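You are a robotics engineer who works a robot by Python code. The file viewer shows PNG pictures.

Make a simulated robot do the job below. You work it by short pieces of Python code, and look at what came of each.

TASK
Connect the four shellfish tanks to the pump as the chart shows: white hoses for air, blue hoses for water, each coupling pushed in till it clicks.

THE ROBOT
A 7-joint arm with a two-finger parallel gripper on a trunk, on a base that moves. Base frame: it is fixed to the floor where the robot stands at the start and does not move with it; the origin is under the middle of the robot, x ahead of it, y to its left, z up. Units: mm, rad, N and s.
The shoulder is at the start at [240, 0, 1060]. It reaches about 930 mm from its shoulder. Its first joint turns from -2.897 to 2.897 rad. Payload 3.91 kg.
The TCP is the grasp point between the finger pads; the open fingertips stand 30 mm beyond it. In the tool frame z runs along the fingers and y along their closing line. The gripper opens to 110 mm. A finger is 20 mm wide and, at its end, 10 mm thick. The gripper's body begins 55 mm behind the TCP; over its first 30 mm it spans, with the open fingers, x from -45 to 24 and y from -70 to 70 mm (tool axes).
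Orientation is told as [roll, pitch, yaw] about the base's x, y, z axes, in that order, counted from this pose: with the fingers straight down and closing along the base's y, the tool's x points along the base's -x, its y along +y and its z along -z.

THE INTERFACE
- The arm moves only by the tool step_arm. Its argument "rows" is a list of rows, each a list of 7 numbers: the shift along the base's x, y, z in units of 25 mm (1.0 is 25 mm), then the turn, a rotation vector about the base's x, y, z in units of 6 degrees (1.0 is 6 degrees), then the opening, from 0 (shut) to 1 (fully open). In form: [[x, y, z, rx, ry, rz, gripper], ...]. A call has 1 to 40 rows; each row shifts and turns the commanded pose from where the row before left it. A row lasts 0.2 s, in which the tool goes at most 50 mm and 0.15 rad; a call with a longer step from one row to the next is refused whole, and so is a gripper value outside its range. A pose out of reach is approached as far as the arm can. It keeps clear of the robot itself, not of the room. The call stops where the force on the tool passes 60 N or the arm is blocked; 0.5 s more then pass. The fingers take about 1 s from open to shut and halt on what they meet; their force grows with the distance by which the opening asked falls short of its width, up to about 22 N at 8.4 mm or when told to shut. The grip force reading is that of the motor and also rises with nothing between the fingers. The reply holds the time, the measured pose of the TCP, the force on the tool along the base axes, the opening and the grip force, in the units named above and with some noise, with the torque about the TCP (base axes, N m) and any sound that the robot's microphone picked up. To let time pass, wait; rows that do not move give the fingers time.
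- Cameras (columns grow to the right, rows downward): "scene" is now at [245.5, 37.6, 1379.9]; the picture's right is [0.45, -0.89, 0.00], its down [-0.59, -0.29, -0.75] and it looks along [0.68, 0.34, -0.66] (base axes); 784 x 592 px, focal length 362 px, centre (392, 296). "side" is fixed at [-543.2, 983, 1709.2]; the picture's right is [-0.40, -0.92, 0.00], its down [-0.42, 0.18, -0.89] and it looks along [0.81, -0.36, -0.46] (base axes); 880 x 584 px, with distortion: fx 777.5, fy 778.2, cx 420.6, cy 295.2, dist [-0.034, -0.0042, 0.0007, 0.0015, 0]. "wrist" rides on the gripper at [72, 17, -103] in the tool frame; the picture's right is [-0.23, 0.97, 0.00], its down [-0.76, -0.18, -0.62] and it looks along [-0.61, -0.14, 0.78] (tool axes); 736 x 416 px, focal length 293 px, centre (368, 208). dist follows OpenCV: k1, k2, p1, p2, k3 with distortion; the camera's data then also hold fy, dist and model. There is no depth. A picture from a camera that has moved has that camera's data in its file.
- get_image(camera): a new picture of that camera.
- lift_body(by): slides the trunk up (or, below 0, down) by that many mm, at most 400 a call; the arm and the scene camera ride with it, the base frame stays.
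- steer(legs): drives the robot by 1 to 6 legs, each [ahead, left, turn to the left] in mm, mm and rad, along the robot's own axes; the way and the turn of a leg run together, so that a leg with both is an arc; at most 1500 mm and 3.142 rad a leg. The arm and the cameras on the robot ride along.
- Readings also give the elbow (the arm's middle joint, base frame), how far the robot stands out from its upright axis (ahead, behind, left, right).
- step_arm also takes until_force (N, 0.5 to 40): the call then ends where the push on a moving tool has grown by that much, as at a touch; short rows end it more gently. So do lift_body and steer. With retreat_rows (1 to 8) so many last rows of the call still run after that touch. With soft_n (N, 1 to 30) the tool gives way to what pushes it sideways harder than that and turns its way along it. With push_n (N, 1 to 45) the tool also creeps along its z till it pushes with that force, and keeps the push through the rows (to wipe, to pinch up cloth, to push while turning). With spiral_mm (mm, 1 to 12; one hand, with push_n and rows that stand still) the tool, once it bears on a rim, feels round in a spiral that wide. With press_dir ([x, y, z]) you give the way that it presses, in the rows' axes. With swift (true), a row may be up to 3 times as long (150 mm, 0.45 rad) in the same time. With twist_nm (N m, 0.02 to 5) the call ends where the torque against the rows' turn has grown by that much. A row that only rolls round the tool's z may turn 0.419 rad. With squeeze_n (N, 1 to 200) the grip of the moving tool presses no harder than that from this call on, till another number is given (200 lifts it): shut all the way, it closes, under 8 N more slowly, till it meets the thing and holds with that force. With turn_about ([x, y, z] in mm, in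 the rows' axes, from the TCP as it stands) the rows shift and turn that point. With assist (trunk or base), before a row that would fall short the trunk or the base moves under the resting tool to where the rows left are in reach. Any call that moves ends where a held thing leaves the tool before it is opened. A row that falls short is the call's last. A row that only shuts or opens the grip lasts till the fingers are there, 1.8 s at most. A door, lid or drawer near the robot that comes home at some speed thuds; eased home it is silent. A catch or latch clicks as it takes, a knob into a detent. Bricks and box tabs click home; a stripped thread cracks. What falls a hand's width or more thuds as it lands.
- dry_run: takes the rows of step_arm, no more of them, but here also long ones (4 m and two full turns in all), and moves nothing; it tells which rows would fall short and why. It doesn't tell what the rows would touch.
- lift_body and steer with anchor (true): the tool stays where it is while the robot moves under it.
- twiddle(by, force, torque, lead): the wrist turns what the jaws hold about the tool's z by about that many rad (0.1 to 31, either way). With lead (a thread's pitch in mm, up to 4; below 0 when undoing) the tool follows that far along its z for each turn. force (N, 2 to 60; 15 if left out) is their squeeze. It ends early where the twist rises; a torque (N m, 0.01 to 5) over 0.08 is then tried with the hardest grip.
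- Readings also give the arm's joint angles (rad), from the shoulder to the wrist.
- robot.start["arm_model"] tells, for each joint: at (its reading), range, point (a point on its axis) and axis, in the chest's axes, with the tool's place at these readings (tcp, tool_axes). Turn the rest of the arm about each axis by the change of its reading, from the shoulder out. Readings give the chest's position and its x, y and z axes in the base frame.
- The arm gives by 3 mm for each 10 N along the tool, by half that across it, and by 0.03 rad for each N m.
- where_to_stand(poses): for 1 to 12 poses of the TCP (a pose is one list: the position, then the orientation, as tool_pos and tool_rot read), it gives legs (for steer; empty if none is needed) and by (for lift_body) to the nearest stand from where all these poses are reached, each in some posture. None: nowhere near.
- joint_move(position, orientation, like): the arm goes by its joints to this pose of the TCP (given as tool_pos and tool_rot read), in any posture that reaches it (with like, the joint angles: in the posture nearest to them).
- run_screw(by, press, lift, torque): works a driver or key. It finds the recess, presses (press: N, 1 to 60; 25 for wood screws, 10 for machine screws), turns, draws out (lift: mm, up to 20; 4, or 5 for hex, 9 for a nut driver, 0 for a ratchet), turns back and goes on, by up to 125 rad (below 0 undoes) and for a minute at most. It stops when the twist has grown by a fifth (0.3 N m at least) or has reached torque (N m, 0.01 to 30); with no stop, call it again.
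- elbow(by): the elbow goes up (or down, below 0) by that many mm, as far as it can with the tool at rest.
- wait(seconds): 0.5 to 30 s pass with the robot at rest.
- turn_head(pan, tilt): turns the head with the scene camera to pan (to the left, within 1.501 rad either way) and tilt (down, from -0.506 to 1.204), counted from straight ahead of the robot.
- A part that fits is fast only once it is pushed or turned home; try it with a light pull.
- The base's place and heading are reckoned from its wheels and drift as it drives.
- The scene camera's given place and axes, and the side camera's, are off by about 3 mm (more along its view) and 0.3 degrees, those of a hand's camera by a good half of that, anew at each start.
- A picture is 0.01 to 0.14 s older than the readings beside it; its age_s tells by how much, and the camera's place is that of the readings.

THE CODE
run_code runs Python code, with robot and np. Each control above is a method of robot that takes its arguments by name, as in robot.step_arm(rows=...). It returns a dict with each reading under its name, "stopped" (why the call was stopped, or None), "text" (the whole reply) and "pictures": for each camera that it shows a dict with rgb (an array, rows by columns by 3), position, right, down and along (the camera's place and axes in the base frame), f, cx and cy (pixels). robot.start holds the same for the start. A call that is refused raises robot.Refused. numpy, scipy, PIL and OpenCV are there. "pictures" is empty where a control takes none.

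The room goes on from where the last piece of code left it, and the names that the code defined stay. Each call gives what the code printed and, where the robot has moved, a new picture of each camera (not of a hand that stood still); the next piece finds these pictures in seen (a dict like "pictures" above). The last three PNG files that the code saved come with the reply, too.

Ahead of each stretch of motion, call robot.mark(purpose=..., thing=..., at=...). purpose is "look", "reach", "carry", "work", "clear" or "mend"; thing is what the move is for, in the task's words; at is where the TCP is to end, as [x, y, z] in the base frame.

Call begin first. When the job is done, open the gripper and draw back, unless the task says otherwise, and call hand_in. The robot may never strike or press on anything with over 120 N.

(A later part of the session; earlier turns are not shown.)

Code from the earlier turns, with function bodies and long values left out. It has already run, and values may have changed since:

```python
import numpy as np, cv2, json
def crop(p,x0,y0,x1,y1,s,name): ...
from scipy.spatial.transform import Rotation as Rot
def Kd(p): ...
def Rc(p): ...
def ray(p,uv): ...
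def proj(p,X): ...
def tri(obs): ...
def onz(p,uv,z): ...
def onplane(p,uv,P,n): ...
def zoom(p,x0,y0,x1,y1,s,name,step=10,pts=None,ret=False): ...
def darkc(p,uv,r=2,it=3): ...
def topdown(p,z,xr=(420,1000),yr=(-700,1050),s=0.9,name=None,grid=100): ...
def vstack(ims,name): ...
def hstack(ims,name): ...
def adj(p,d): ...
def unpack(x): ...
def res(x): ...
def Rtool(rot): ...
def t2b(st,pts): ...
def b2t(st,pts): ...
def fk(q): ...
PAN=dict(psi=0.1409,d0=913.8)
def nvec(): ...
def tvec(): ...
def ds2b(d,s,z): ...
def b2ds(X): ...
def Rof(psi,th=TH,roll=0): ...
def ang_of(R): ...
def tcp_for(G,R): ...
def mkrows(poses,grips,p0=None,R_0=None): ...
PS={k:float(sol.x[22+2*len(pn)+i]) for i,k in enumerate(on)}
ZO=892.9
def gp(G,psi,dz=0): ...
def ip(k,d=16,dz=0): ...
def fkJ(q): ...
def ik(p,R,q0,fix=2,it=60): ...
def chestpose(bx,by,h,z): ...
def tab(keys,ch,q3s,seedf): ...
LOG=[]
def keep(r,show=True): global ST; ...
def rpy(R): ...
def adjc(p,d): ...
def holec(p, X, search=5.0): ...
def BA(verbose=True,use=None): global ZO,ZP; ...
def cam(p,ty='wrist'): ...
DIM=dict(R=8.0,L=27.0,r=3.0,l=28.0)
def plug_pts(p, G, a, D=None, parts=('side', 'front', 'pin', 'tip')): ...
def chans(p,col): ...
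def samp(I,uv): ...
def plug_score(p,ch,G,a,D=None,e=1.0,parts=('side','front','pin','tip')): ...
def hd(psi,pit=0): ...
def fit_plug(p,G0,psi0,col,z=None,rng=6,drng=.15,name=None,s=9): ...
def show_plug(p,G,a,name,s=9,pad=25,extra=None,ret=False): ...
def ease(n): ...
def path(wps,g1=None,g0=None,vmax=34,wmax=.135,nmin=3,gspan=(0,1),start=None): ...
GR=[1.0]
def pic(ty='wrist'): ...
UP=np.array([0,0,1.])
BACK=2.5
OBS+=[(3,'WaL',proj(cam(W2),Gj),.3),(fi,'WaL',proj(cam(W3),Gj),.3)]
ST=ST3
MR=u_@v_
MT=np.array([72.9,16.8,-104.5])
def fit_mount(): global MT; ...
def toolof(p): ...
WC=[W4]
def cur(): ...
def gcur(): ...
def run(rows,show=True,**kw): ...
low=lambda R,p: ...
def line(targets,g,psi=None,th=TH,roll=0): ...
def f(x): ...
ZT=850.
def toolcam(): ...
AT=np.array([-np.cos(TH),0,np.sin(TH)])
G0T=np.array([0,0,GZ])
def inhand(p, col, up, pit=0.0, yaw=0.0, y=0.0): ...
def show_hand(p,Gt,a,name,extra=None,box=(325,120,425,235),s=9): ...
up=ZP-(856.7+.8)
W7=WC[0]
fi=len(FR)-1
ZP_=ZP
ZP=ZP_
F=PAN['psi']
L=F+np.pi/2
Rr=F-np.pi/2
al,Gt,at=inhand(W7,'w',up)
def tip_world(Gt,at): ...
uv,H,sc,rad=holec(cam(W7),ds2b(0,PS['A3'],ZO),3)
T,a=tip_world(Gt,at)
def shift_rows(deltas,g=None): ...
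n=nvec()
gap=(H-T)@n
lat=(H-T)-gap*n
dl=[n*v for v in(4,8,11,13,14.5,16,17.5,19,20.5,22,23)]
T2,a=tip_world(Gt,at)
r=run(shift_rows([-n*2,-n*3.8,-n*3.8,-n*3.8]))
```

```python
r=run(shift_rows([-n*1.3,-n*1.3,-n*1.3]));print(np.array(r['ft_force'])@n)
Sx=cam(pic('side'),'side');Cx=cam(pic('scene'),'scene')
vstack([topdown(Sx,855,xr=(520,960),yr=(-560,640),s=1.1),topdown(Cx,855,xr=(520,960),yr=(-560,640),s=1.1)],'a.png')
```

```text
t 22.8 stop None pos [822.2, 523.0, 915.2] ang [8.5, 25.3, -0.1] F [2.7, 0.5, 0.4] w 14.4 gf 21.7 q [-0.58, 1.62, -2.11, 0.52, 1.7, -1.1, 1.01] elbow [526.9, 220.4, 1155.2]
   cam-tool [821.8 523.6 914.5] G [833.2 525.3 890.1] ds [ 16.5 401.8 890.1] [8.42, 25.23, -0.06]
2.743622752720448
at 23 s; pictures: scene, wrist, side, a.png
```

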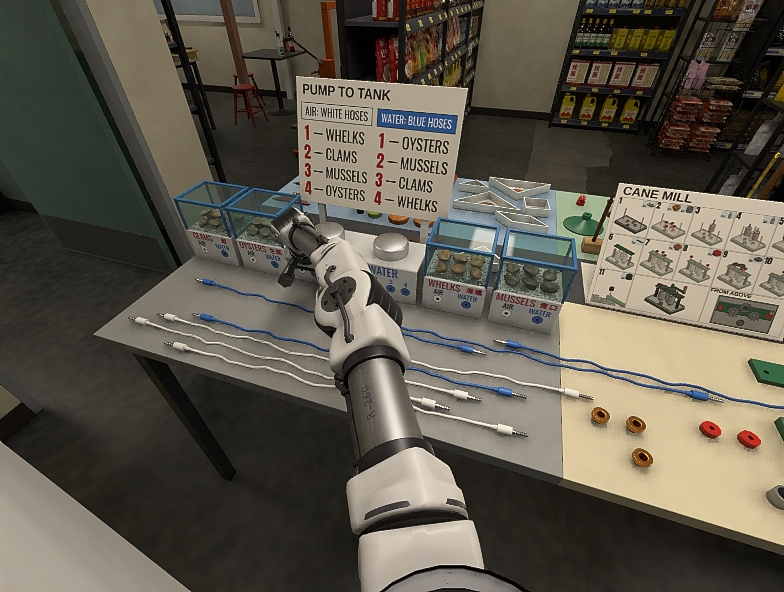

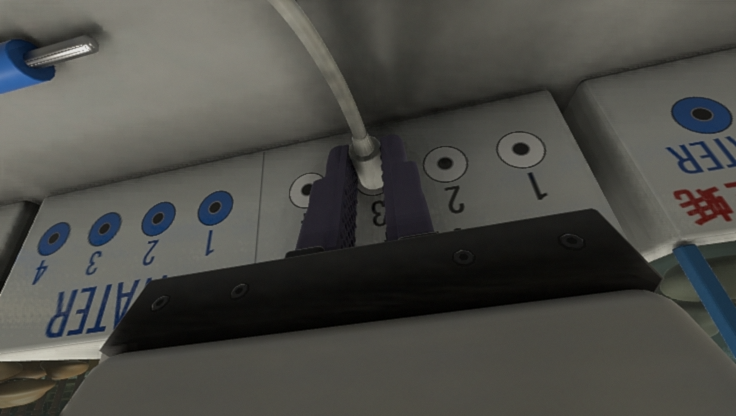

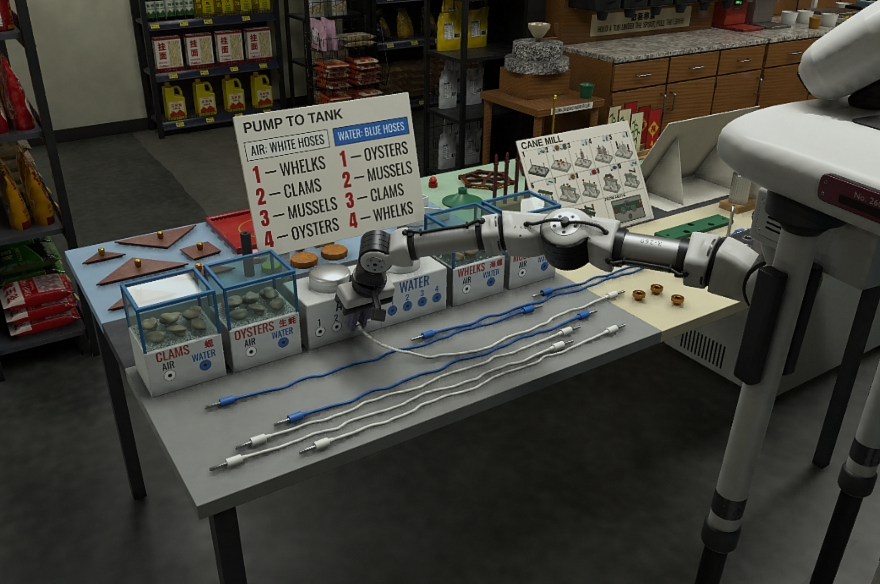

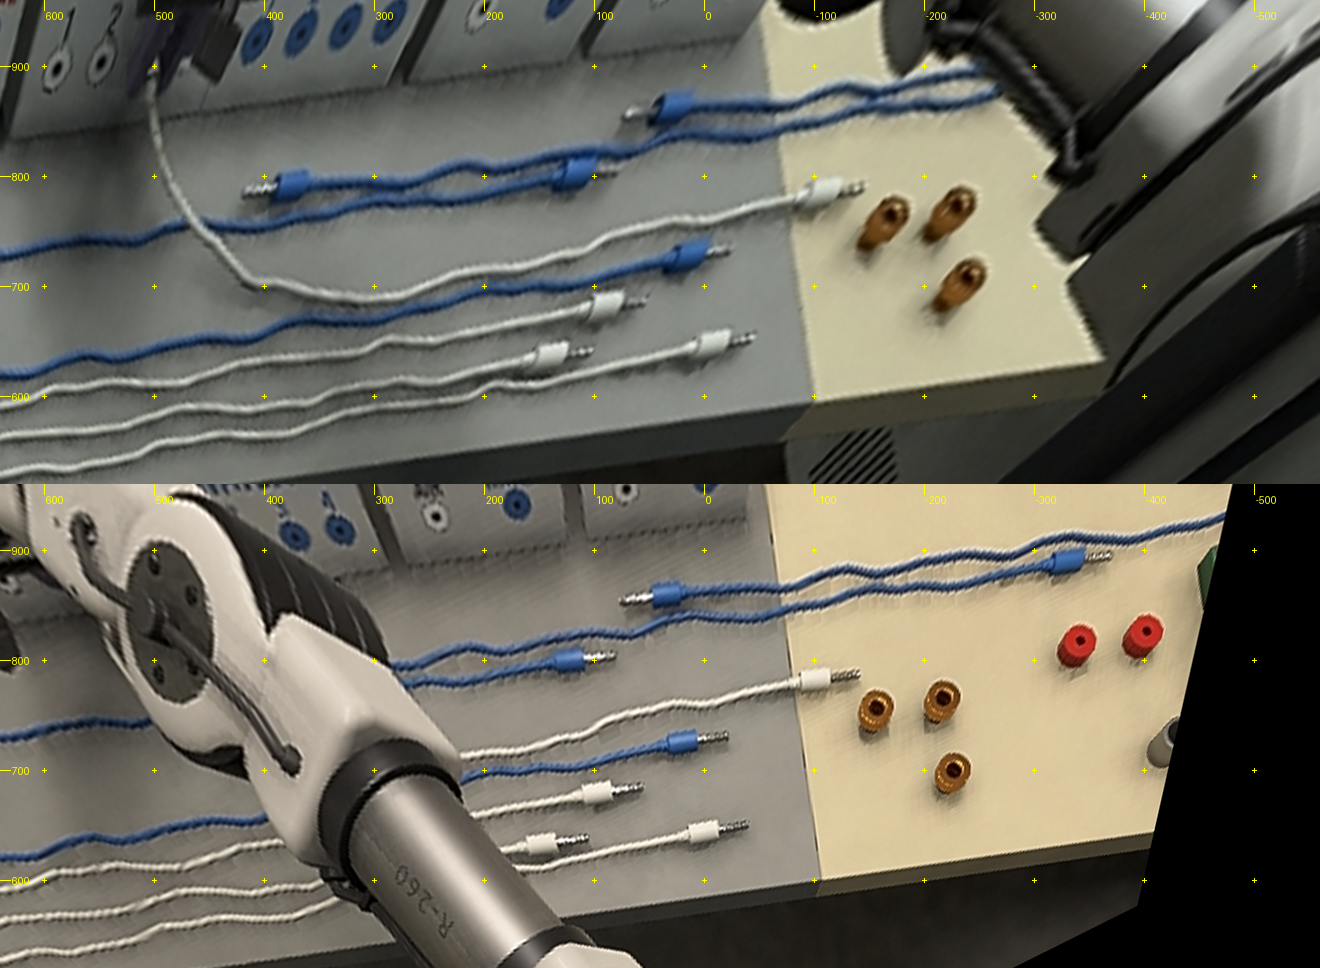

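```python
BIAS=np.array([.7,0,.4])
def fuse(p,st):
    pc,Rcam=toolof(p);Rt=Rtool(st['tool_rot']);pt=np.array(st['tool_pos'])-BIAS
    R=Rot.from_rotvec(.5*Rot.from_matrix(Rt@Rcam.T).as_rotvec()).as_matrix()@Rcam;t=(pc+pt)/2
    q=dict(p);q['position']=t+R@MT;q['right'],q['down'],q['along']=MR@R.T;return q
def keep(r,show=True):
    global ST
    ST=r;LOG.append(r);return r
def status():
    r=ST;p,R=cur();Ff=np.array(r['ft_force'])
    print('t',r['t'],'stop',r['stopped'],'heard',r.get('heard'),'G(d,s,z)',b2ds(gcur()),'ang',np.round(np.degrees(ang_of(R)-[PAN['psi'],0,0]),1).tolist(),'F(n,t,z)',np.array([Ff@nvec(),Ff@tvec(),Ff[2]]),'w',r['gripper_width'],'q',np.round(r['joint angles'],2).tolist(),'ez',r['elbow'][2])
def run(rows,show=True,**kw):
    r=keep(robot.step_arm(rows=rows,**kw));GR[0]=rows[-1][6];WC[0]=fuse(pic(),r)
    if show:status()
    return r
BODY=np.array([[x,y,z] for x in(-45,24) for y in(-57,57) for z in(-55,-85)]+[[x,y,-103] for x in(-24,24) for y in(-57,57)]+[[x,y,30] for x in(-10,10) for y in(-24,24)]+[[95,y,z] for y in(-3,37) for z in(-85,-125)])
def clear(rows,hold=False):
    p,R=cur();m=1e9;zl=1e9
    B=np.vstack([BODY,G0T+AT*46]) if hold else BODY
    for r in rows:
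        p=p+25*np.array(r[:3]);R=Rot.from_rotvec(np.radians(6)*np.array(r[3:6])).as_matrix()@R
        X=p+B@R.T;d=PAN['d0']-X@nvec();s=X@tvec();k=(X[:,2]<1055)&(s>-185)&(s<855)
        if k.any():m=min(m,d[k].min())
    return round(m,1)
def go(wps,hold=False,check=True,minclear=4,**kw):
    rows=path(wps,**kw);c=clear(rows,hold);assert c>minclear,('clearance',c)
    if check:
        d=robot.dry_run(rows=rows)['text'];assert d.startswith('every'),d
    print('rows',len(rows),'clear',c,end=' ')
    r=run(rows);assert r['stopped'] is None,r['stopped']
    return r
def let_go(thing,w=26):
    robot.mark(purpose='clear',thing=thing,at=(cur()[0]-nvec()*25+UP*45).tolist())
    n=nvec();run(shift_rows([n*1.2,n*1.2],w/110),show=False)
    return gcur()
def out_wp(G): d,s,z=b2ds(G);return (ds2b(d+18,s,z+32),F)
def hover_wp(G,psi,h=42): return (np.r_[G[:2],ZP]-hd(psi)*BACK+UP*h,psi)
def mark_reach(thing,G,psi): robot.mark(purpose='reach',thing=thing,at=tcp_for(np.r_[G[:2],ZP]-hd(psi)*BACK,Rof(psi)).tolist())
Gn,psin,sc=fit_plug(Cx,np.array([799,123,ZP]),Rr,'b',rng=6);print(Gn,b2ds(Gn),np.degrees(psin-F),sc)
psin=Rr
G_=let_go('white hose coupling in pump AIR 3');status()
mark_reach('blue hose coupling',Gn,psin)
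go([out_wp(G_),(ds2b(110,300,955),F-.4),(ds2b(120,90,945),psin+.2),hover_wp(Gn,psin)],g1=23/110)
Gn,psin,sc=fit_plug(cam(WC[0]),Gn,psin,'b');print(Gn,b2ds(Gn),np.degrees(psin-F),sc)
def show_pick(G,psi,w,side=0.,name='a.png',back=None):
    p=cam(WC[0]);a=hd(psi);b=np.cross(UP,a);c=np.r_[G[:2],ZT+3]-a*(BACK if back is None else back)+b*side
    ex=[c+a*u+b*sg*(w/2+v) for sg in(-1,1) for u in(-10,0,8) for v in(0,10)]
    im=show_plug(p,G,a,None,s=4,pad=42,extra=proj(p,ex),ret=True);im.save(name)
show_pick(Gn,psin,23)
```

```text
[796.9 123.1 857.8] [109.4   8.8 857.8] -99.53075380703139 0.644499338643012
t 23.6 stop None heard None G(d,s,z) [ 16.7 401.6 890.2] ang [0.3, 25.3, -0.1] F(n,t,z) [ 0.8 -0.8 -0.1] w 25.2 q [-0.58, 1.62, -2.11, 0.52, 1.7, -1.1, 1.01] ez 1155.2
rows 21 clear 10.4 t 28.2 stop None heard None G(d,s,z) [109.2   8.9 897.9] ang [-90.0, 24.8, -0.0] F(n,t,z) [-0.6 -0.4  0.1] w 23.7 q [0.25, 1.83, -2.02, 1.43, 1.65, -1.53, 2.54] ez 1234.8
[795.4 122.2 857.8] [111.    8.1 857.8] -91.29660947782364 0.6711973598623215
at 28 s; pictures: scene, wrist, side, a.png
```

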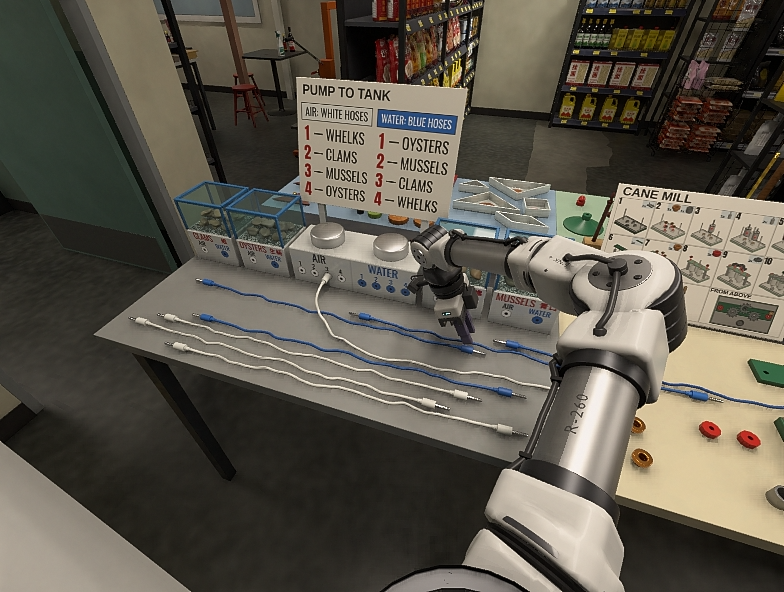

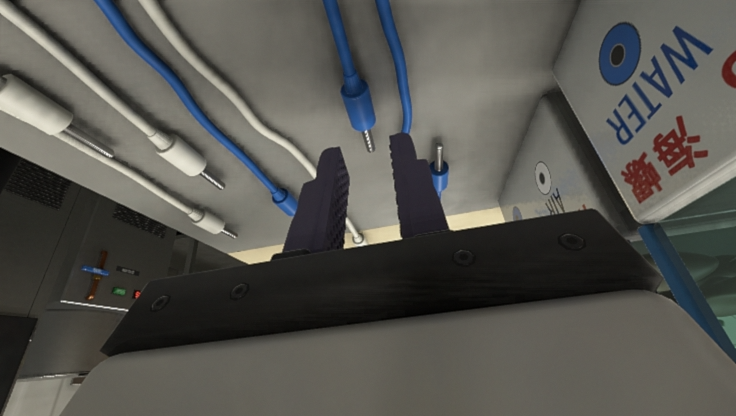

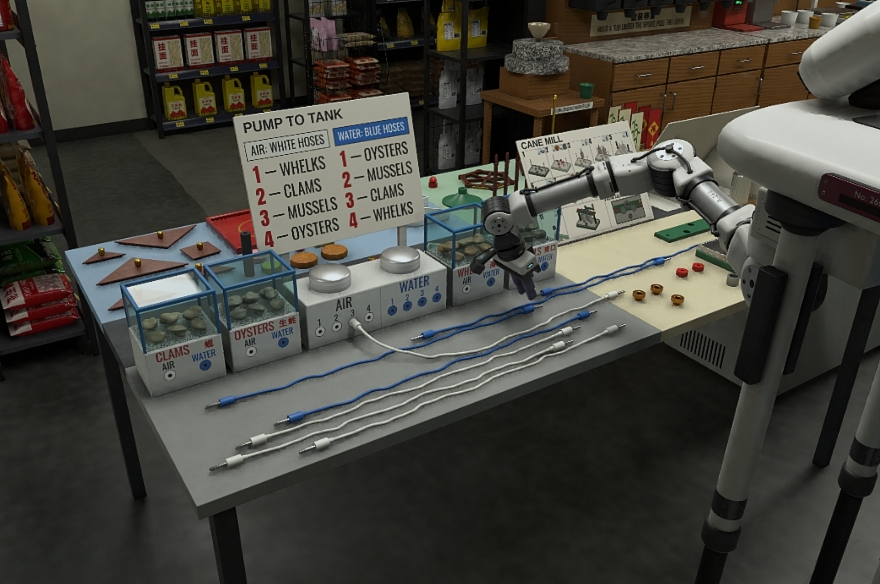

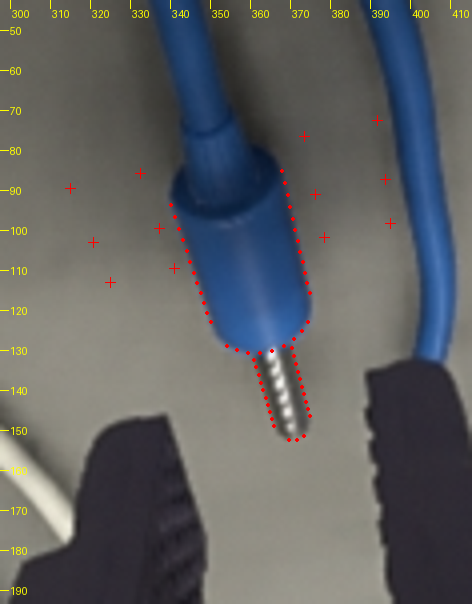

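```python
HOLD={}
def grab(G,psi,col,side=0.,back=None,roll=0.,dz=0.):
    a=hd(psi);b=np.cross(UP,a);tg=np.r_[G[:2],ZP+.3+dz]-a*(BACK if back is None else back)+b*side
    g0=gcur();h=g0[2]-tg[2];e=np.r_[(g0-tg)[:2],0]
    T=[tg+UP*h*f+e*fe for f,fe in((.82,.5),(.55,.1),(.3,0),(.12,0),(.03,0),(0,0))]
    r=run(line(T,GR[0],psi,roll=roll),show=False);Fz=r['ft_force'][2];z1=gcur()[2]
    print('down: Fz',Fz,'z',round(z1,1),'stop',r['stopped'])
    assert Fz<3.5 and r['stopped'] is None
    r=run([[0,0,0,0,0,0,0.]],show=False);status()
    assert 13<r['gripper_width']<16
    up=ZP-(z1+gcur()[2])/2;al,Gt,at=inhand(WC[0],col,up);HOLD.update(col=col,up=up,al=al,Gt=Gt,at=at,img=WC[0]);print('seat',round(al,1),'up',round(up,1))
def pre_wp(k): return (ds2b(HOLD['al']+43+17,PS[k]+7.5,ZO-HOLD['up']+.5),F)
def aim(k,name='b.png'):
    p=cam(WC[0]);uv,H,sc,rad=holec(p,ds2b(0,PS[k],ZO),4)
    al,Gt,at=inhand(WC[0],HOLD['col'],HOLD['up']);T,a=tip_world(Gt,at)
    HOLD.update(H=H,T=T,Gt=Gt,port=k,al2=al)
    print(k,'hole',b2ds(H)-[0,PS[k],0],'sc',round(sc),'rad',round(rad,2),'tip',b2ds(T)-[0,PS[k],0],'seat',round(al,1),'was',round(HOLD['al'],1))
    hstack([show_hand(HOLD['img'],HOLD['Gt'],at,None,box=(338,125,405,232),s=5),show_hand(WC[0],Gt,at,None,extra=uv,box=(338,125,405,232),s=5)],name)
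def mark_carry(thing,k): robot.mark(purpose='carry',thing=thing,at=tcp_for(pre_wp(k)[0],Rof(F)).tolist())
grab(Gn,psin,'b',side=-1)
mark_carry('blue hose coupling to pump WATER 3','W3')
go([(ds2b(113,12,890),Rr+.1),(ds2b(118,70,925),Rr+.7),(ds2b(100,185,915),F-.15),pre_wp('W3')],hold=True,vmax=28)
aim('W3')
```

```text
down: Fz -0.7 z 857.7 stop None
t 30.4 stop None heard None G(d,s,z) [110.5  11.8 857.5] ang [-91.6, 24.9, 0.0] F(n,t,z) [ 0.2 -0.   0.1] w 14.8 q [0.22, 1.76, -2.06, 1.4, 1.61, -1.5, 2.58] ez 1211.3
seat 4.0 up 0.2
rows 19 clear 18.0 t 34.7 stop None heard None G(d,s,z) [ 64.2 232.2 892. ] ang [0.2, 25.1, 0.3] F(n,t,z) [-0.2 -0.2  0.3] w 14.7 q [0.06, 1.76, -1.95, 1.46, 1.36, -1.09, 1.37] ez 1216.2
W3 hole [  0.   -0.5 890.2] sc 53 rad 3.48 tip [ 17.    6.9 892.2] seat 4.2 was 4.0
at 35 s; pictures: scene, wrist, side, b.png
```

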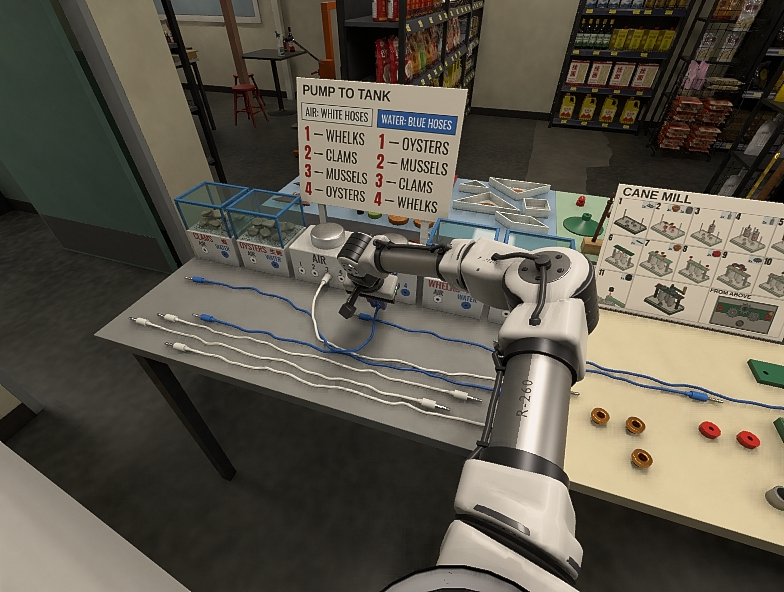

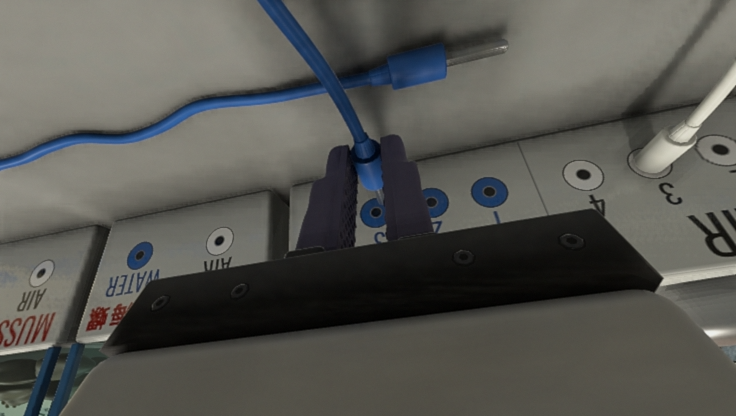

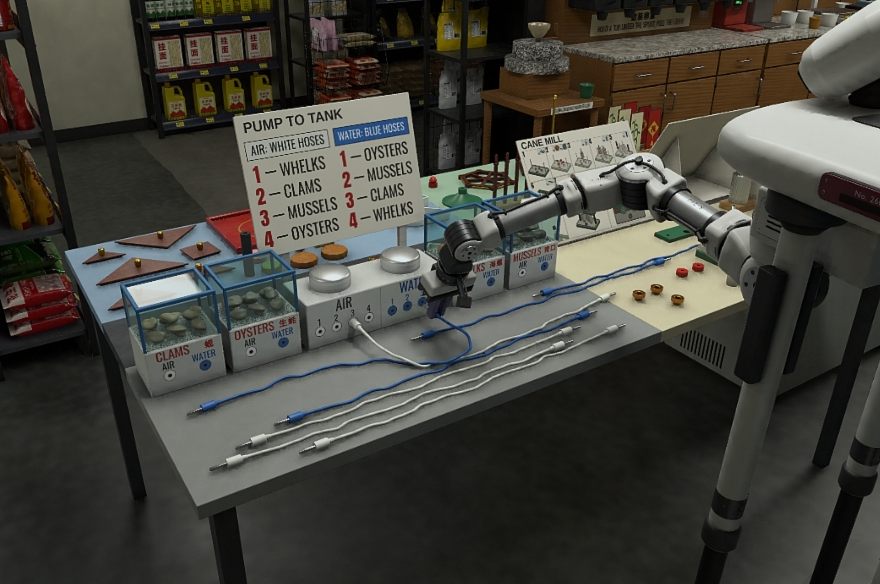

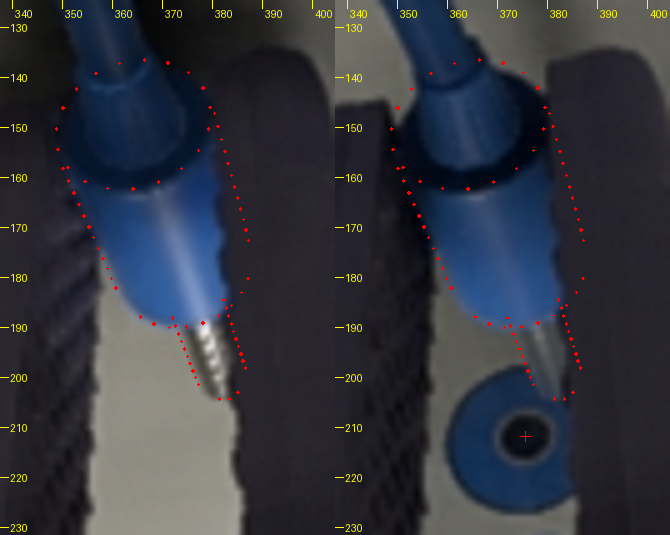

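```python
DONE={'A3':'Wa'}
def insert(thing,hose,over=3.0):
    n=nvec();H,T=HOLD['H'],HOLD['T'];gap=(H-T)@n;lat=(H-T)-gap*n
    assert np.linalg.norm(lat)<14 and 9<gap<26,(lat,gap)
    robot.mark(purpose='work',thing=thing,at=(cur()[0]+lat+n*(gap+29.5)).tolist())
    dl=[lat*.45+n*(gap-6)*.33,lat*.9+n*(gap-6)*.68,lat+n*(gap-6),lat+n*(gap-2.5),lat+n*(gap+.5),lat+n*(gap+3.5),lat+n*(gap+7),lat+n*(gap+11)]
    r=run(shift_rows(dl),until_force=4,show=False);status()
    assert r['stopped'] is None and np.array(r['ft_force'])@n>-3,'not in the mouth'
    return home(thing,hose,19+over)
def home(thing,hose,e):
    n=nvec();dl=[n*v for v in(4.5,9,12.5,15,17,19,20.5) if v<e-.7]+[n*e]
    r=run(shift_rows(dl),until_force=18,show=False);status();Fn=-np.array(r['ft_force'])@n;g1=gcur()
    assert r.get('heard') and 'snap' in str(r.get('heard')),'no click'
    robot.mark(purpose='work',thing='light pull on the '+thing.replace(' into ',' in '),at=(cur()[0]-n).tolist())
    b=max(Fn,0)/2.5+1.4
    r=run(shift_rows([-n*b*.6,-n*b,-n*b,-n*b]),show=False);status()
    Fp=np.array(r['ft_force'])@n;print('pull',round(Fp,1),'moved',round((g1-gcur())@n,1),'face gap',round(b2ds(gcur())[0]-HOLD['al2']-13.5,1))
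    if Fp>1.5:DONE[HOLD['port']]=hose
    return Fp
insert('blue hose coupling into pump WATER 3','B1')
def views(xr=(480,960),yr=(-560,960),s=.95,name='a.png',z=856):
    global Sx,Cx
    Sx=cam(pic('side'),'side');Cx=cam(pic('scene'),'scene')
    vstack([topdown(Sx,z,xr=xr,yr=yr,s=s),topdown(Cx,z,xr=xr,yr=yr,s=s)],name)
```

```text
t 37.3 stop stopped in row 8: the force on the tool changed by as much as was asked; the commanded pose now lies on the row's line, as far along as the tool got heard None G(d,s,z) [ 38.6 225.8 887.7] ang [0.1, 25.2, 0.3] F(n,t,z) [ 1.2 -0.5 -0.2] w 14.7 q [0.04, 1.74, -1.95, 1.37, 1.38, -1.07, 1.29] ez 1209.9
Traceback (most recent call last):
  File "code29", line 21, in <module>
    insert('blue hose coupling into pump WATER 3','B1')
    ~~~~~~^^^^^^^^^^^^^^^^^^^^^^^^^^^^^^^^^^^^^^^^^^^^^
  File "code29", line 9, in insert
    assert r['stopped'] is None and np.array(r['ft_force'])@n>-3,'not in the mouth'
           ^^^^^^^^^^^^^^^^^^^^^^^^^^^^^^^^^^^^^^^^^^^^^^^^^^^^^
AssertionError: not in the mouth
at 37 s; pictures: scene, wrist, side
```

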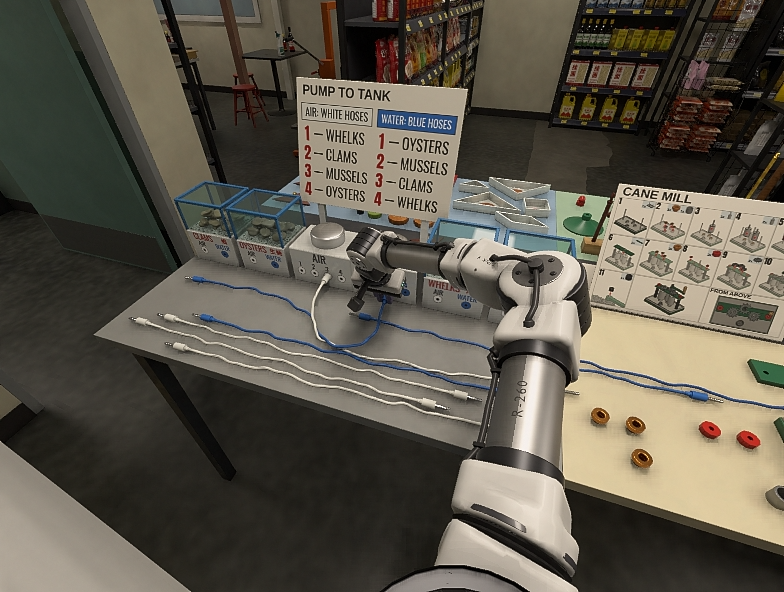

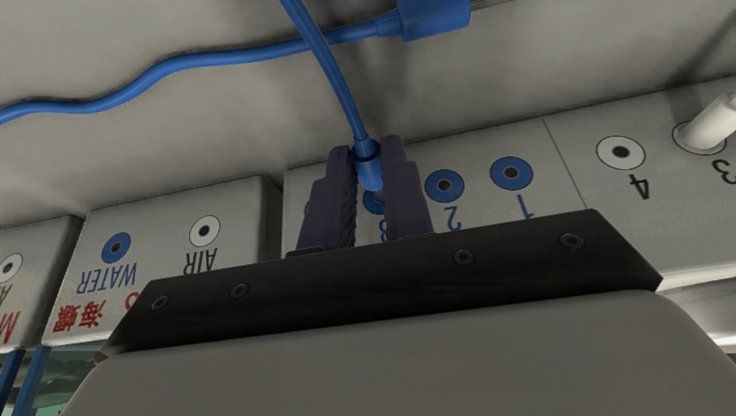

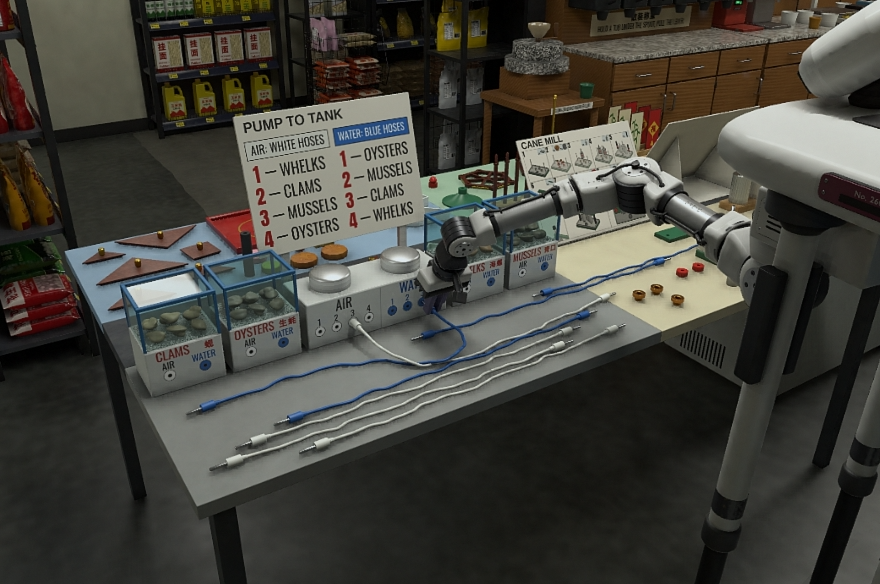

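```python
def nb_offset(ks):
    p=cam(WC[0]);o=[]
    for k in ks:
        uv,Xn,sc,rad=holec(p,ds2b(0,PS[k],ZO),3);o.append(b2ds(Xn)-[0,PS[k],0]);print(k,o[-1],round(sc),round(rad,2))
    return np.mean(o,0)
o=nb_offset(['W2','W1','A4','KA'])
al,Gt,at=inhand(WC[0],'b',HOLD['up']);T,a=tip_world(Gt,at);print('tip',b2ds(T)-[0,PS['W3'],0],al,ST['wrist_torque'])
for r in LOG[-4:]:print(r['tool_pos'],r['chest position'],r['trunk travel left (down, up)'])
show_hand(WC[0],HOLD['Gt'],at,'a.png',extra=proj(cam(WC[0]),ds2b(0,PS['W3']+o[1],o[2])),box=(338,125,405,232),s=7)
```

```text
W2 [  0.    0.3 888.7] 52 3.55
W1 [ -0.    0.4 888.7] 61 3.63
A4 [ -0.    0.7 888.6] 111 3.96
KA [  0.    0.2 889.1] 117 3.89
tip [ -7.5   0.4 888. ] 3.1000000000000068 [-0.03, -0.07, -0.01]
[795.0, 137.7, 882.3] [139.8, -0.2, 1160.3] [-675.0, 7.0]
[795.0, 137.6, 882.1] [139.9, -0.2, 1160.2] [-675.0, 7.0]
[798.7, 349.2, 916.1] [140.4, 0.4, 1159.3] [-675.0, 7.0]
[825.3, 346.4, 912.5] [140.4, 0.4, 1158.8] [-674.0, 8.0]
at 37 s; pictures: a.png
```

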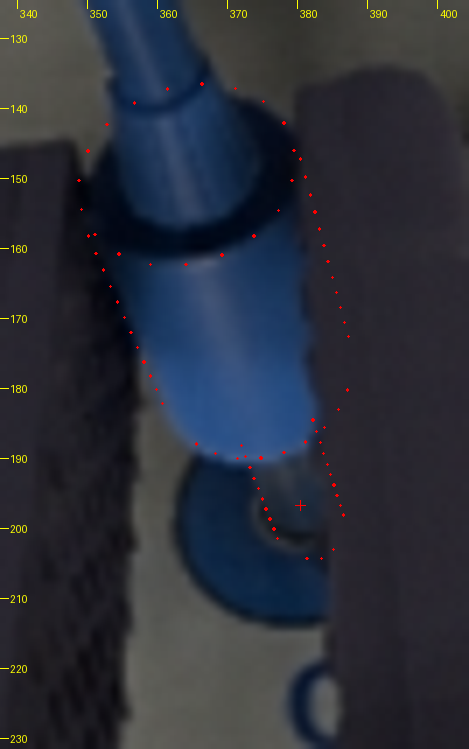

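```python
def home(thing,hose,e,corr=np.zeros(3)):
    n=nvec();vs=list(np.arange(e-1.5,0,-2.)[:3][::-1]);m=int(np.ceil(vs[0]/4.5));vs=list(np.linspace(0,vs[0],m+1)[1:-1])+vs+[e]
    dl=[n*v+corr*min(1,(i+1)/1.5) for i,v in enumerate(vs)]
    r=run(shift_rows(dl),until_force=18,show=False);status();Fn=-np.array(r['ft_force'])@n;g1=gcur()
    assert r.get('heard') and 'snap' in str(r.get('heard')),'no click'
    return pull(thing,hose)
def pull(thing,hose):
    n=nvec();Fn=-np.array(ST['ft_force'])@n;g1=gcur()
    robot.mark(purpose='work',thing='light pull on the '+thing.replace(' into ',' in '),at=(cur()[0]-n).tolist())
    b=max(Fn,0)/2.5+1.4
    r=run(shift_rows([-n*b*.6,-n*b,-n*b,-n*b]),show=False);status()
    Fp=np.array(r['ft_force'])@n;print('pull',round(Fp,1),'moved',round((g1-gcur())@n,1),'face gap',round(b2ds(gcur())[0]-HOLD['al2']-13.5,1))
    if Fp>1.5:DONE[HOLD['port']]=hose
    return Fp
def views(xr=(480,960),yr=(-560,960),s=.95,name='a.png',z=856):
    global Sx,Cx
    Sx=cam(pic('side'),'side');Cx=cam(pic('scene'),'scene')
    vstack([topdown(Sx,z,xr=xr,yr=yr,s=s),topdown(Cx,z,xr=xr,yr=yr,s=s)],name)
home('blue hose coupling into pump WATER 3','B1',21.5+3.5,corr=UP*1.2)
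```

```text
t 39.2 stop None heard snap G(d,s,z) [ 18.9 224.2 890. ] ang [-0.1, 24.5, 0.1] F(n,t,z) [-8.4 -3.7  0.9] w 14.7 q [0.01, 1.71, -1.94, 1.26, 1.41, -1.08, 1.2] ez 1195.7
t 40.0 stop None heard None G(d,s,z) [ 18.8 223.7 890.5] ang [-0.1, 25.0, 0.2] F(n,t,z) [ 1.  -2.4 -1. ] w 14.7 q [0.02, 1.71, -1.94, 1.27, 1.4, -1.08, 1.22] ez 1199.2
pull 1.0 moved -0.1 face gap 1.1
at 40 s; pictures: scene, wrist, side
```

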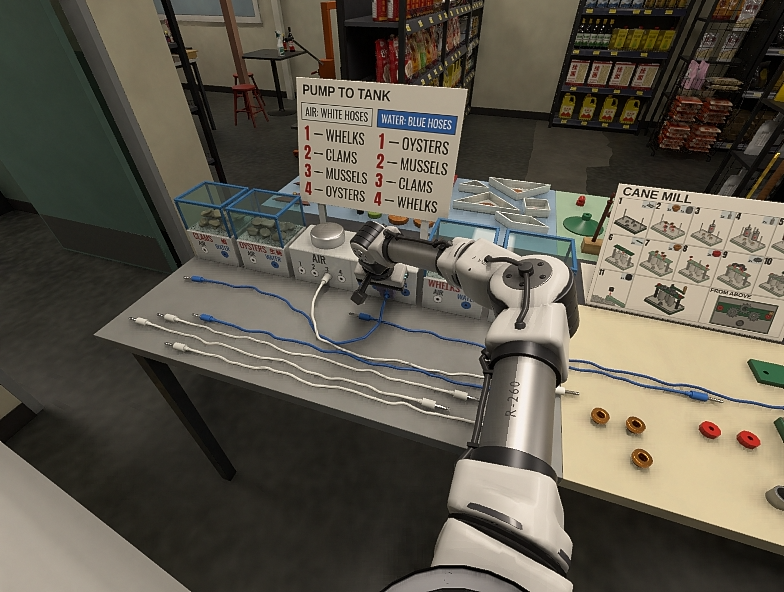

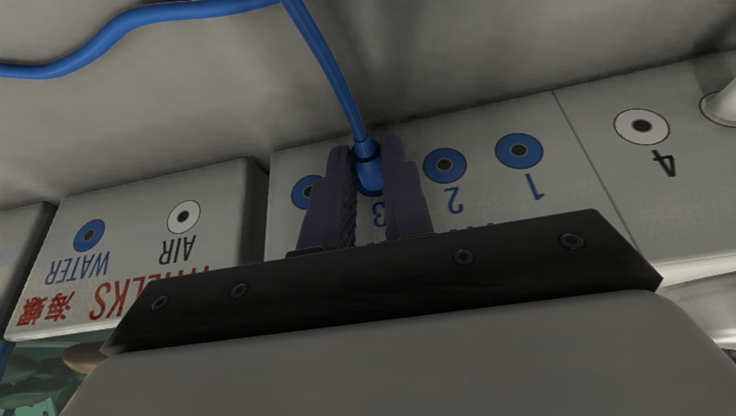

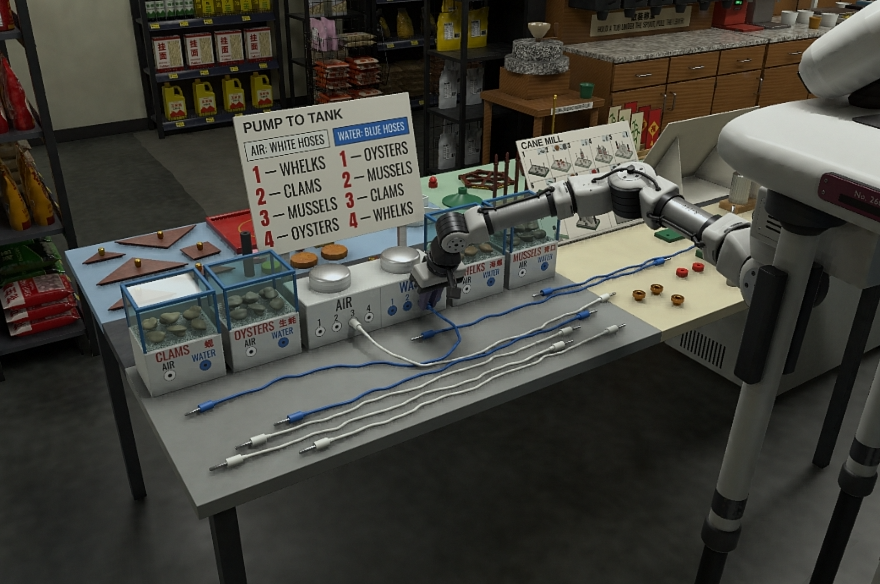

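```python
def pull(thing,hose):
    n=nvec();Fn=-np.array(ST['ft_force'])@n;g1=gcur()
    robot.mark(purpose='work',thing='light pull on the '+thing.replace(' into ',' in '),at=(cur()[0]-n).tolist())
    b=max(Fn/2.15+1.5,.7)
    r=run(shift_rows([-n*b*.6,-n*b,-n*b,-n*b]),show=False)
    Fp=np.array(r['ft_force'])@n
    if Fp<1.5:
        r=run(shift_rows([-n*.9]*3),show=False);Fp=np.array(r['ft_force'])@n
    status();print('pull',round(Fp,1),'moved',round((g1-gcur())@n,1),'face gap',round(b2ds(gcur())[0]-HOLD['al2']-13.5,1))
    assert Fp>1.5 and not r.get('heard'),'did not hold'
    DONE[HOLD['port']]=hose
    return Fp
pull('blue hose coupling into pump WATER 3','B1')
Sx=cam(pic('side'),'side')
Gn=ds2b(86,263,ZP);Gs,_,sc=fit_plug(Sx,Gn,L,'b',drng=.08);print(b2ds(Gs),sc);psin=L
G_=let_go('blue hose coupling in pump WATER 3')
mark_reach('blue hose coupling',Gn,psin)
go([out_wp(G_),(ds2b(70,245,930),F+.75),hover_wp(Gn,psin)],g1=26/110)
Gn,psin,sc=fit_plug(cam(WC[0]),Gn,psin,'b');print(b2ds(Gn),np.degrees(psin-F),sc)
show_pick(Gn,psin,26)
```

```text
t 40.9 stop None heard None G(d,s,z) [ 18.4 224.4 890. ] ang [-0.0, 25.2, 0.2] F(n,t,z) [ 4.7 -2.5  0.9] w 14.7 q [0.02, 1.72, -1.94, 1.28, 1.39, -1.08, 1.22] ez 1198.8
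pull 4.7 moved -0.3 face gap 0.7
[ 84.1 260.9 857.8] 0.6380507580985133
rows 21 clear 12.0 t 46.4 stop None heard None G(d,s,z) [ 86.6 259.1 900.6] ang [89.7, 24.9, -0.1] F(n,t,z) [0.1 0.8 0.4] w 26.1 q [0.17, 1.53, -1.65, 1.25, 1.83, -1.14, -0.69] ez 1143.2
[ 85.  263.  857.8] 89.79910954497143 0.604771066792736
at 46 s; pictures: scene, wrist, side, a.png
```

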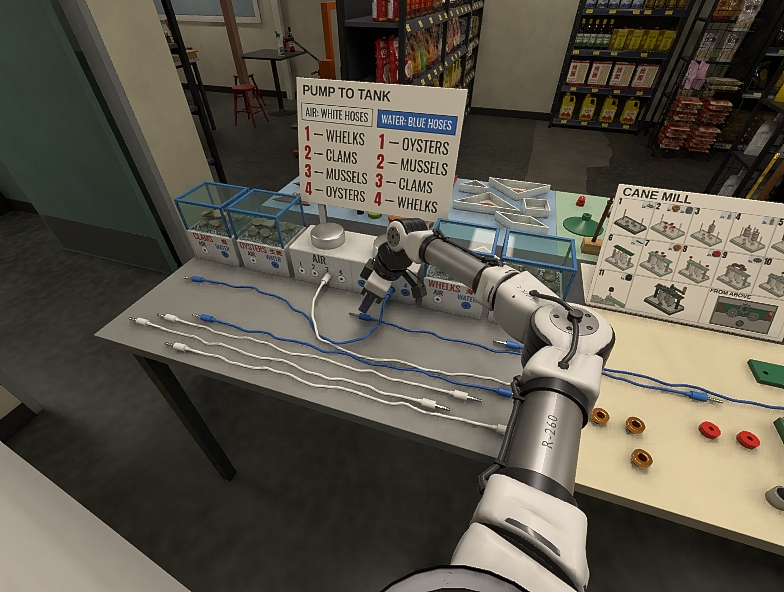

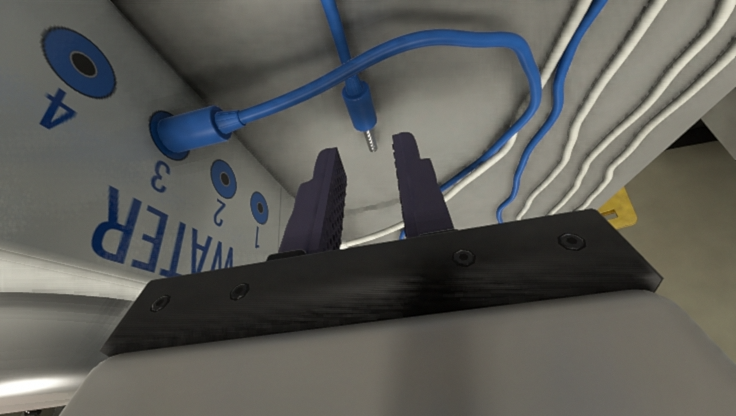

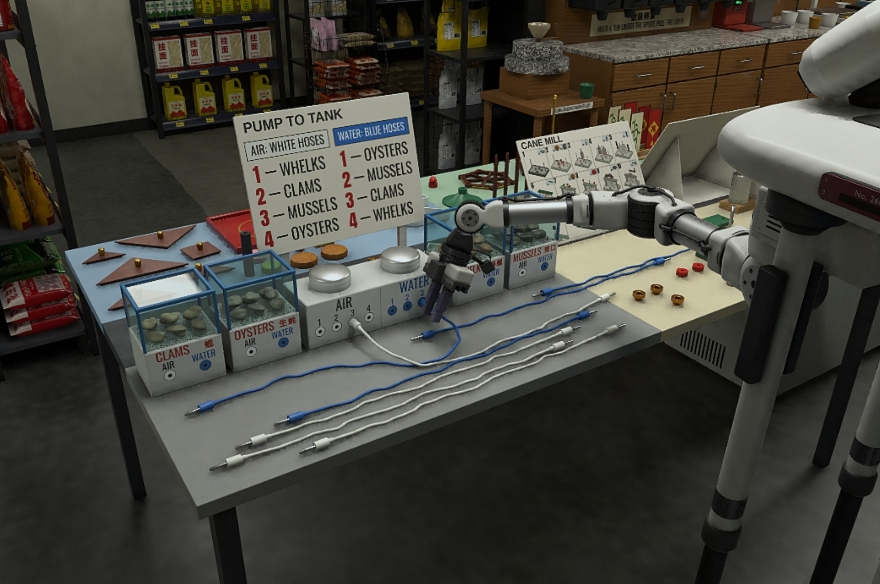

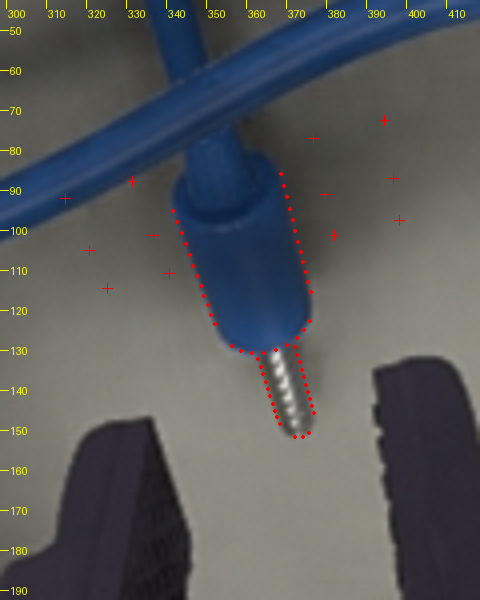

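```python
grab(Gn,psin,'b')
mark_carry('blue hose coupling to pump WATER 2','W2')
go([(ds2b(88,285,876),L-.1),(ds2b(88,298,884),L-.75),(ds2b(74,282,889),F+.2),pre_wp('W2')],hold=True,vmax=28)
aim('W2')
def insert(thing,hose,over=3.0,dz=.4):
    n=nvec();H,T=HOLD['H']+UP*dz,HOLD['T'];gap=(H-T)@n;lat=(H-T)-gap*n
    assert np.linalg.norm(lat)<14 and 9<gap<26,(lat,gap)
    robot.mark(purpose='work',thing=thing,at=(cur()[0]+lat+n*(gap+29.5)).tolist())
    dl=[lat*.45+n*(gap-6)*.33,lat*.9+n*(gap-6)*.68,lat+n*(gap-6),lat+n*(gap-2.5),lat+n*(gap+.5),lat+n*(gap+3.5),lat+n*(gap+7),lat+n*(gap+11)]
    r=run(shift_rows(dl),until_force=6,show=False);status()
    assert r['stopped'] is None and np.array(r['ft_force'])@n>-3,'not in the mouth'
    return home(thing,hose,19+over)
```

```text
down: Fz 0.2 z 858.5 stop None
t 48.7 stop None heard None G(d,s,z) [ 85.5 261.  857.4] ang [89.7, 25.1, -0.0] F(n,t,z) [-0.7 -0.1  0.4] w 14.7 q [0.15, 1.47, -1.68, 1.21, 1.81, -1.09, -0.72] ez 1121.3
seat 2.5 up -0.2
rows 16 clear 16.5 t 52.4 stop None heard None G(d,s,z) [ 61.8 271.6 890.9] ang [0.2, 25.2, -0.0] F(n,t,z) [-0.4  0.5 -0.9] w 14.6 q [-0.04, 1.74, -1.93, 1.36, 1.36, -1.13, 1.36] ez 1203.5
W2 hole [  0.   -0.8 888.9] sc 58 rad 3.49 tip [ 16.2   7.3 890.9] seat 2.6 was 2.5
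at 53 s; pictures: scene, wrist, side, b.png
```

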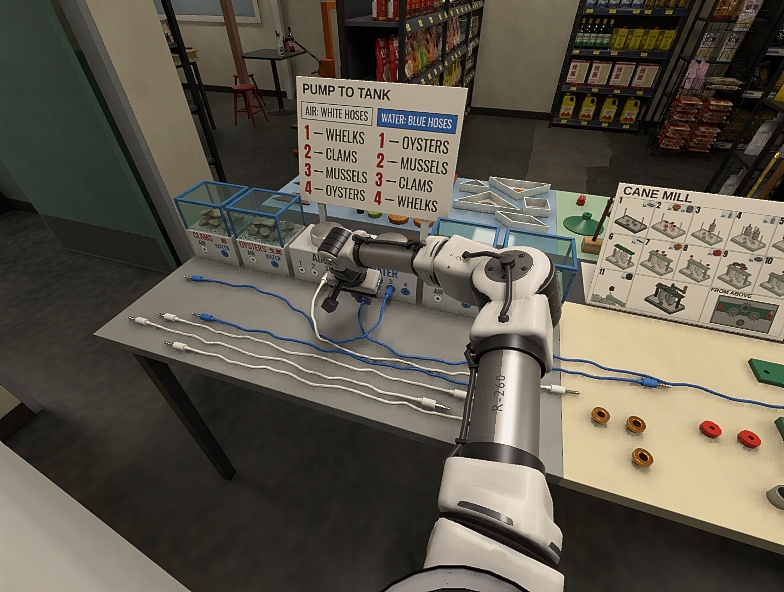

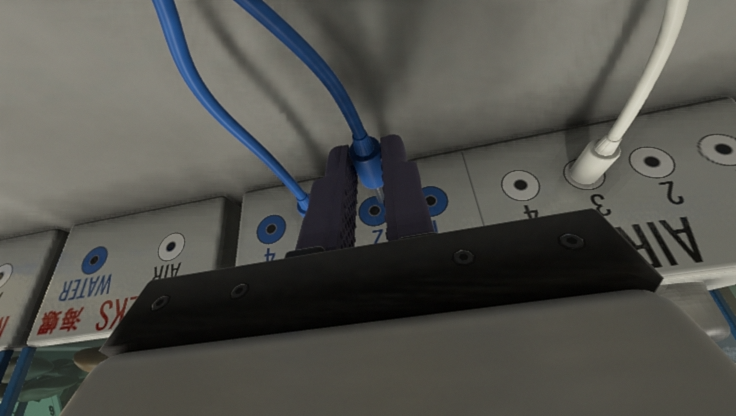

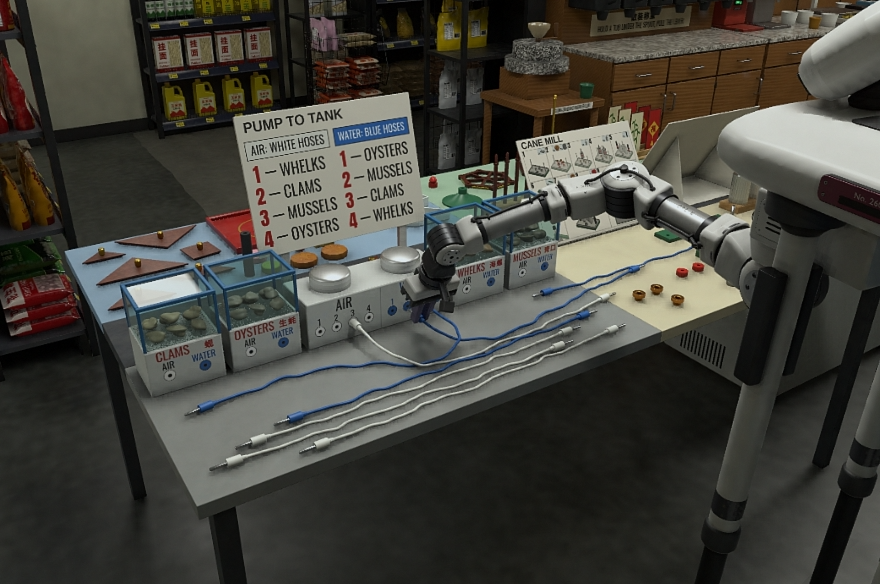

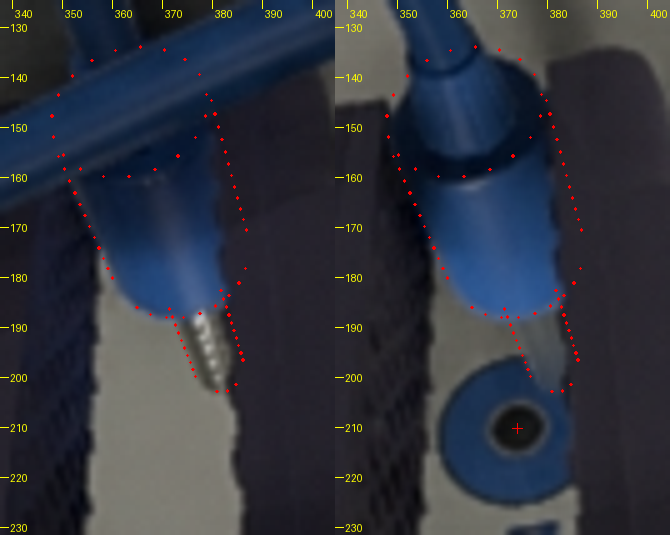

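```python
insert('blue hose coupling into pump WATER 2','B2')
views(xr=(560,1000),yr=(-720,420),s=1.1)
```

```text
t 54.6 stop None heard None G(d,s,z) [ 35.  264.  888.4] ang [0.2, 24.9, -0.0] F(n,t,z) [-2.5 -1.4  0.2] w 14.5 q [-0.06, 1.7, -1.93, 1.25, 1.38, -1.11, 1.27] ez 1198.6
t 56.3 stop None heard snap G(d,s,z) [ 16.1 263.9 889.6] ang [-0.0, 24.5, -0.0] F(n,t,z) [-9.5 -1.9  1.3] w 14.5 q [-0.09, 1.68, -1.92, 1.15, 1.4, -1.12, 1.19] ez 1184.5
t 57.2 stop None heard None G(d,s,z) [ 16.3 263.8 889.8] ang [0.0, 25.1, 0.1] F(n,t,z) [ 3.4  0.4 -0.4] w 14.5 q [-0.08, 1.69, -1.93, 1.16, 1.4, -1.1, 1.21] ez 1192.6
pull 3.4 moved 0.1 face gap 0.2
at 57 s; pictures: scene, wrist, side, a.png
```

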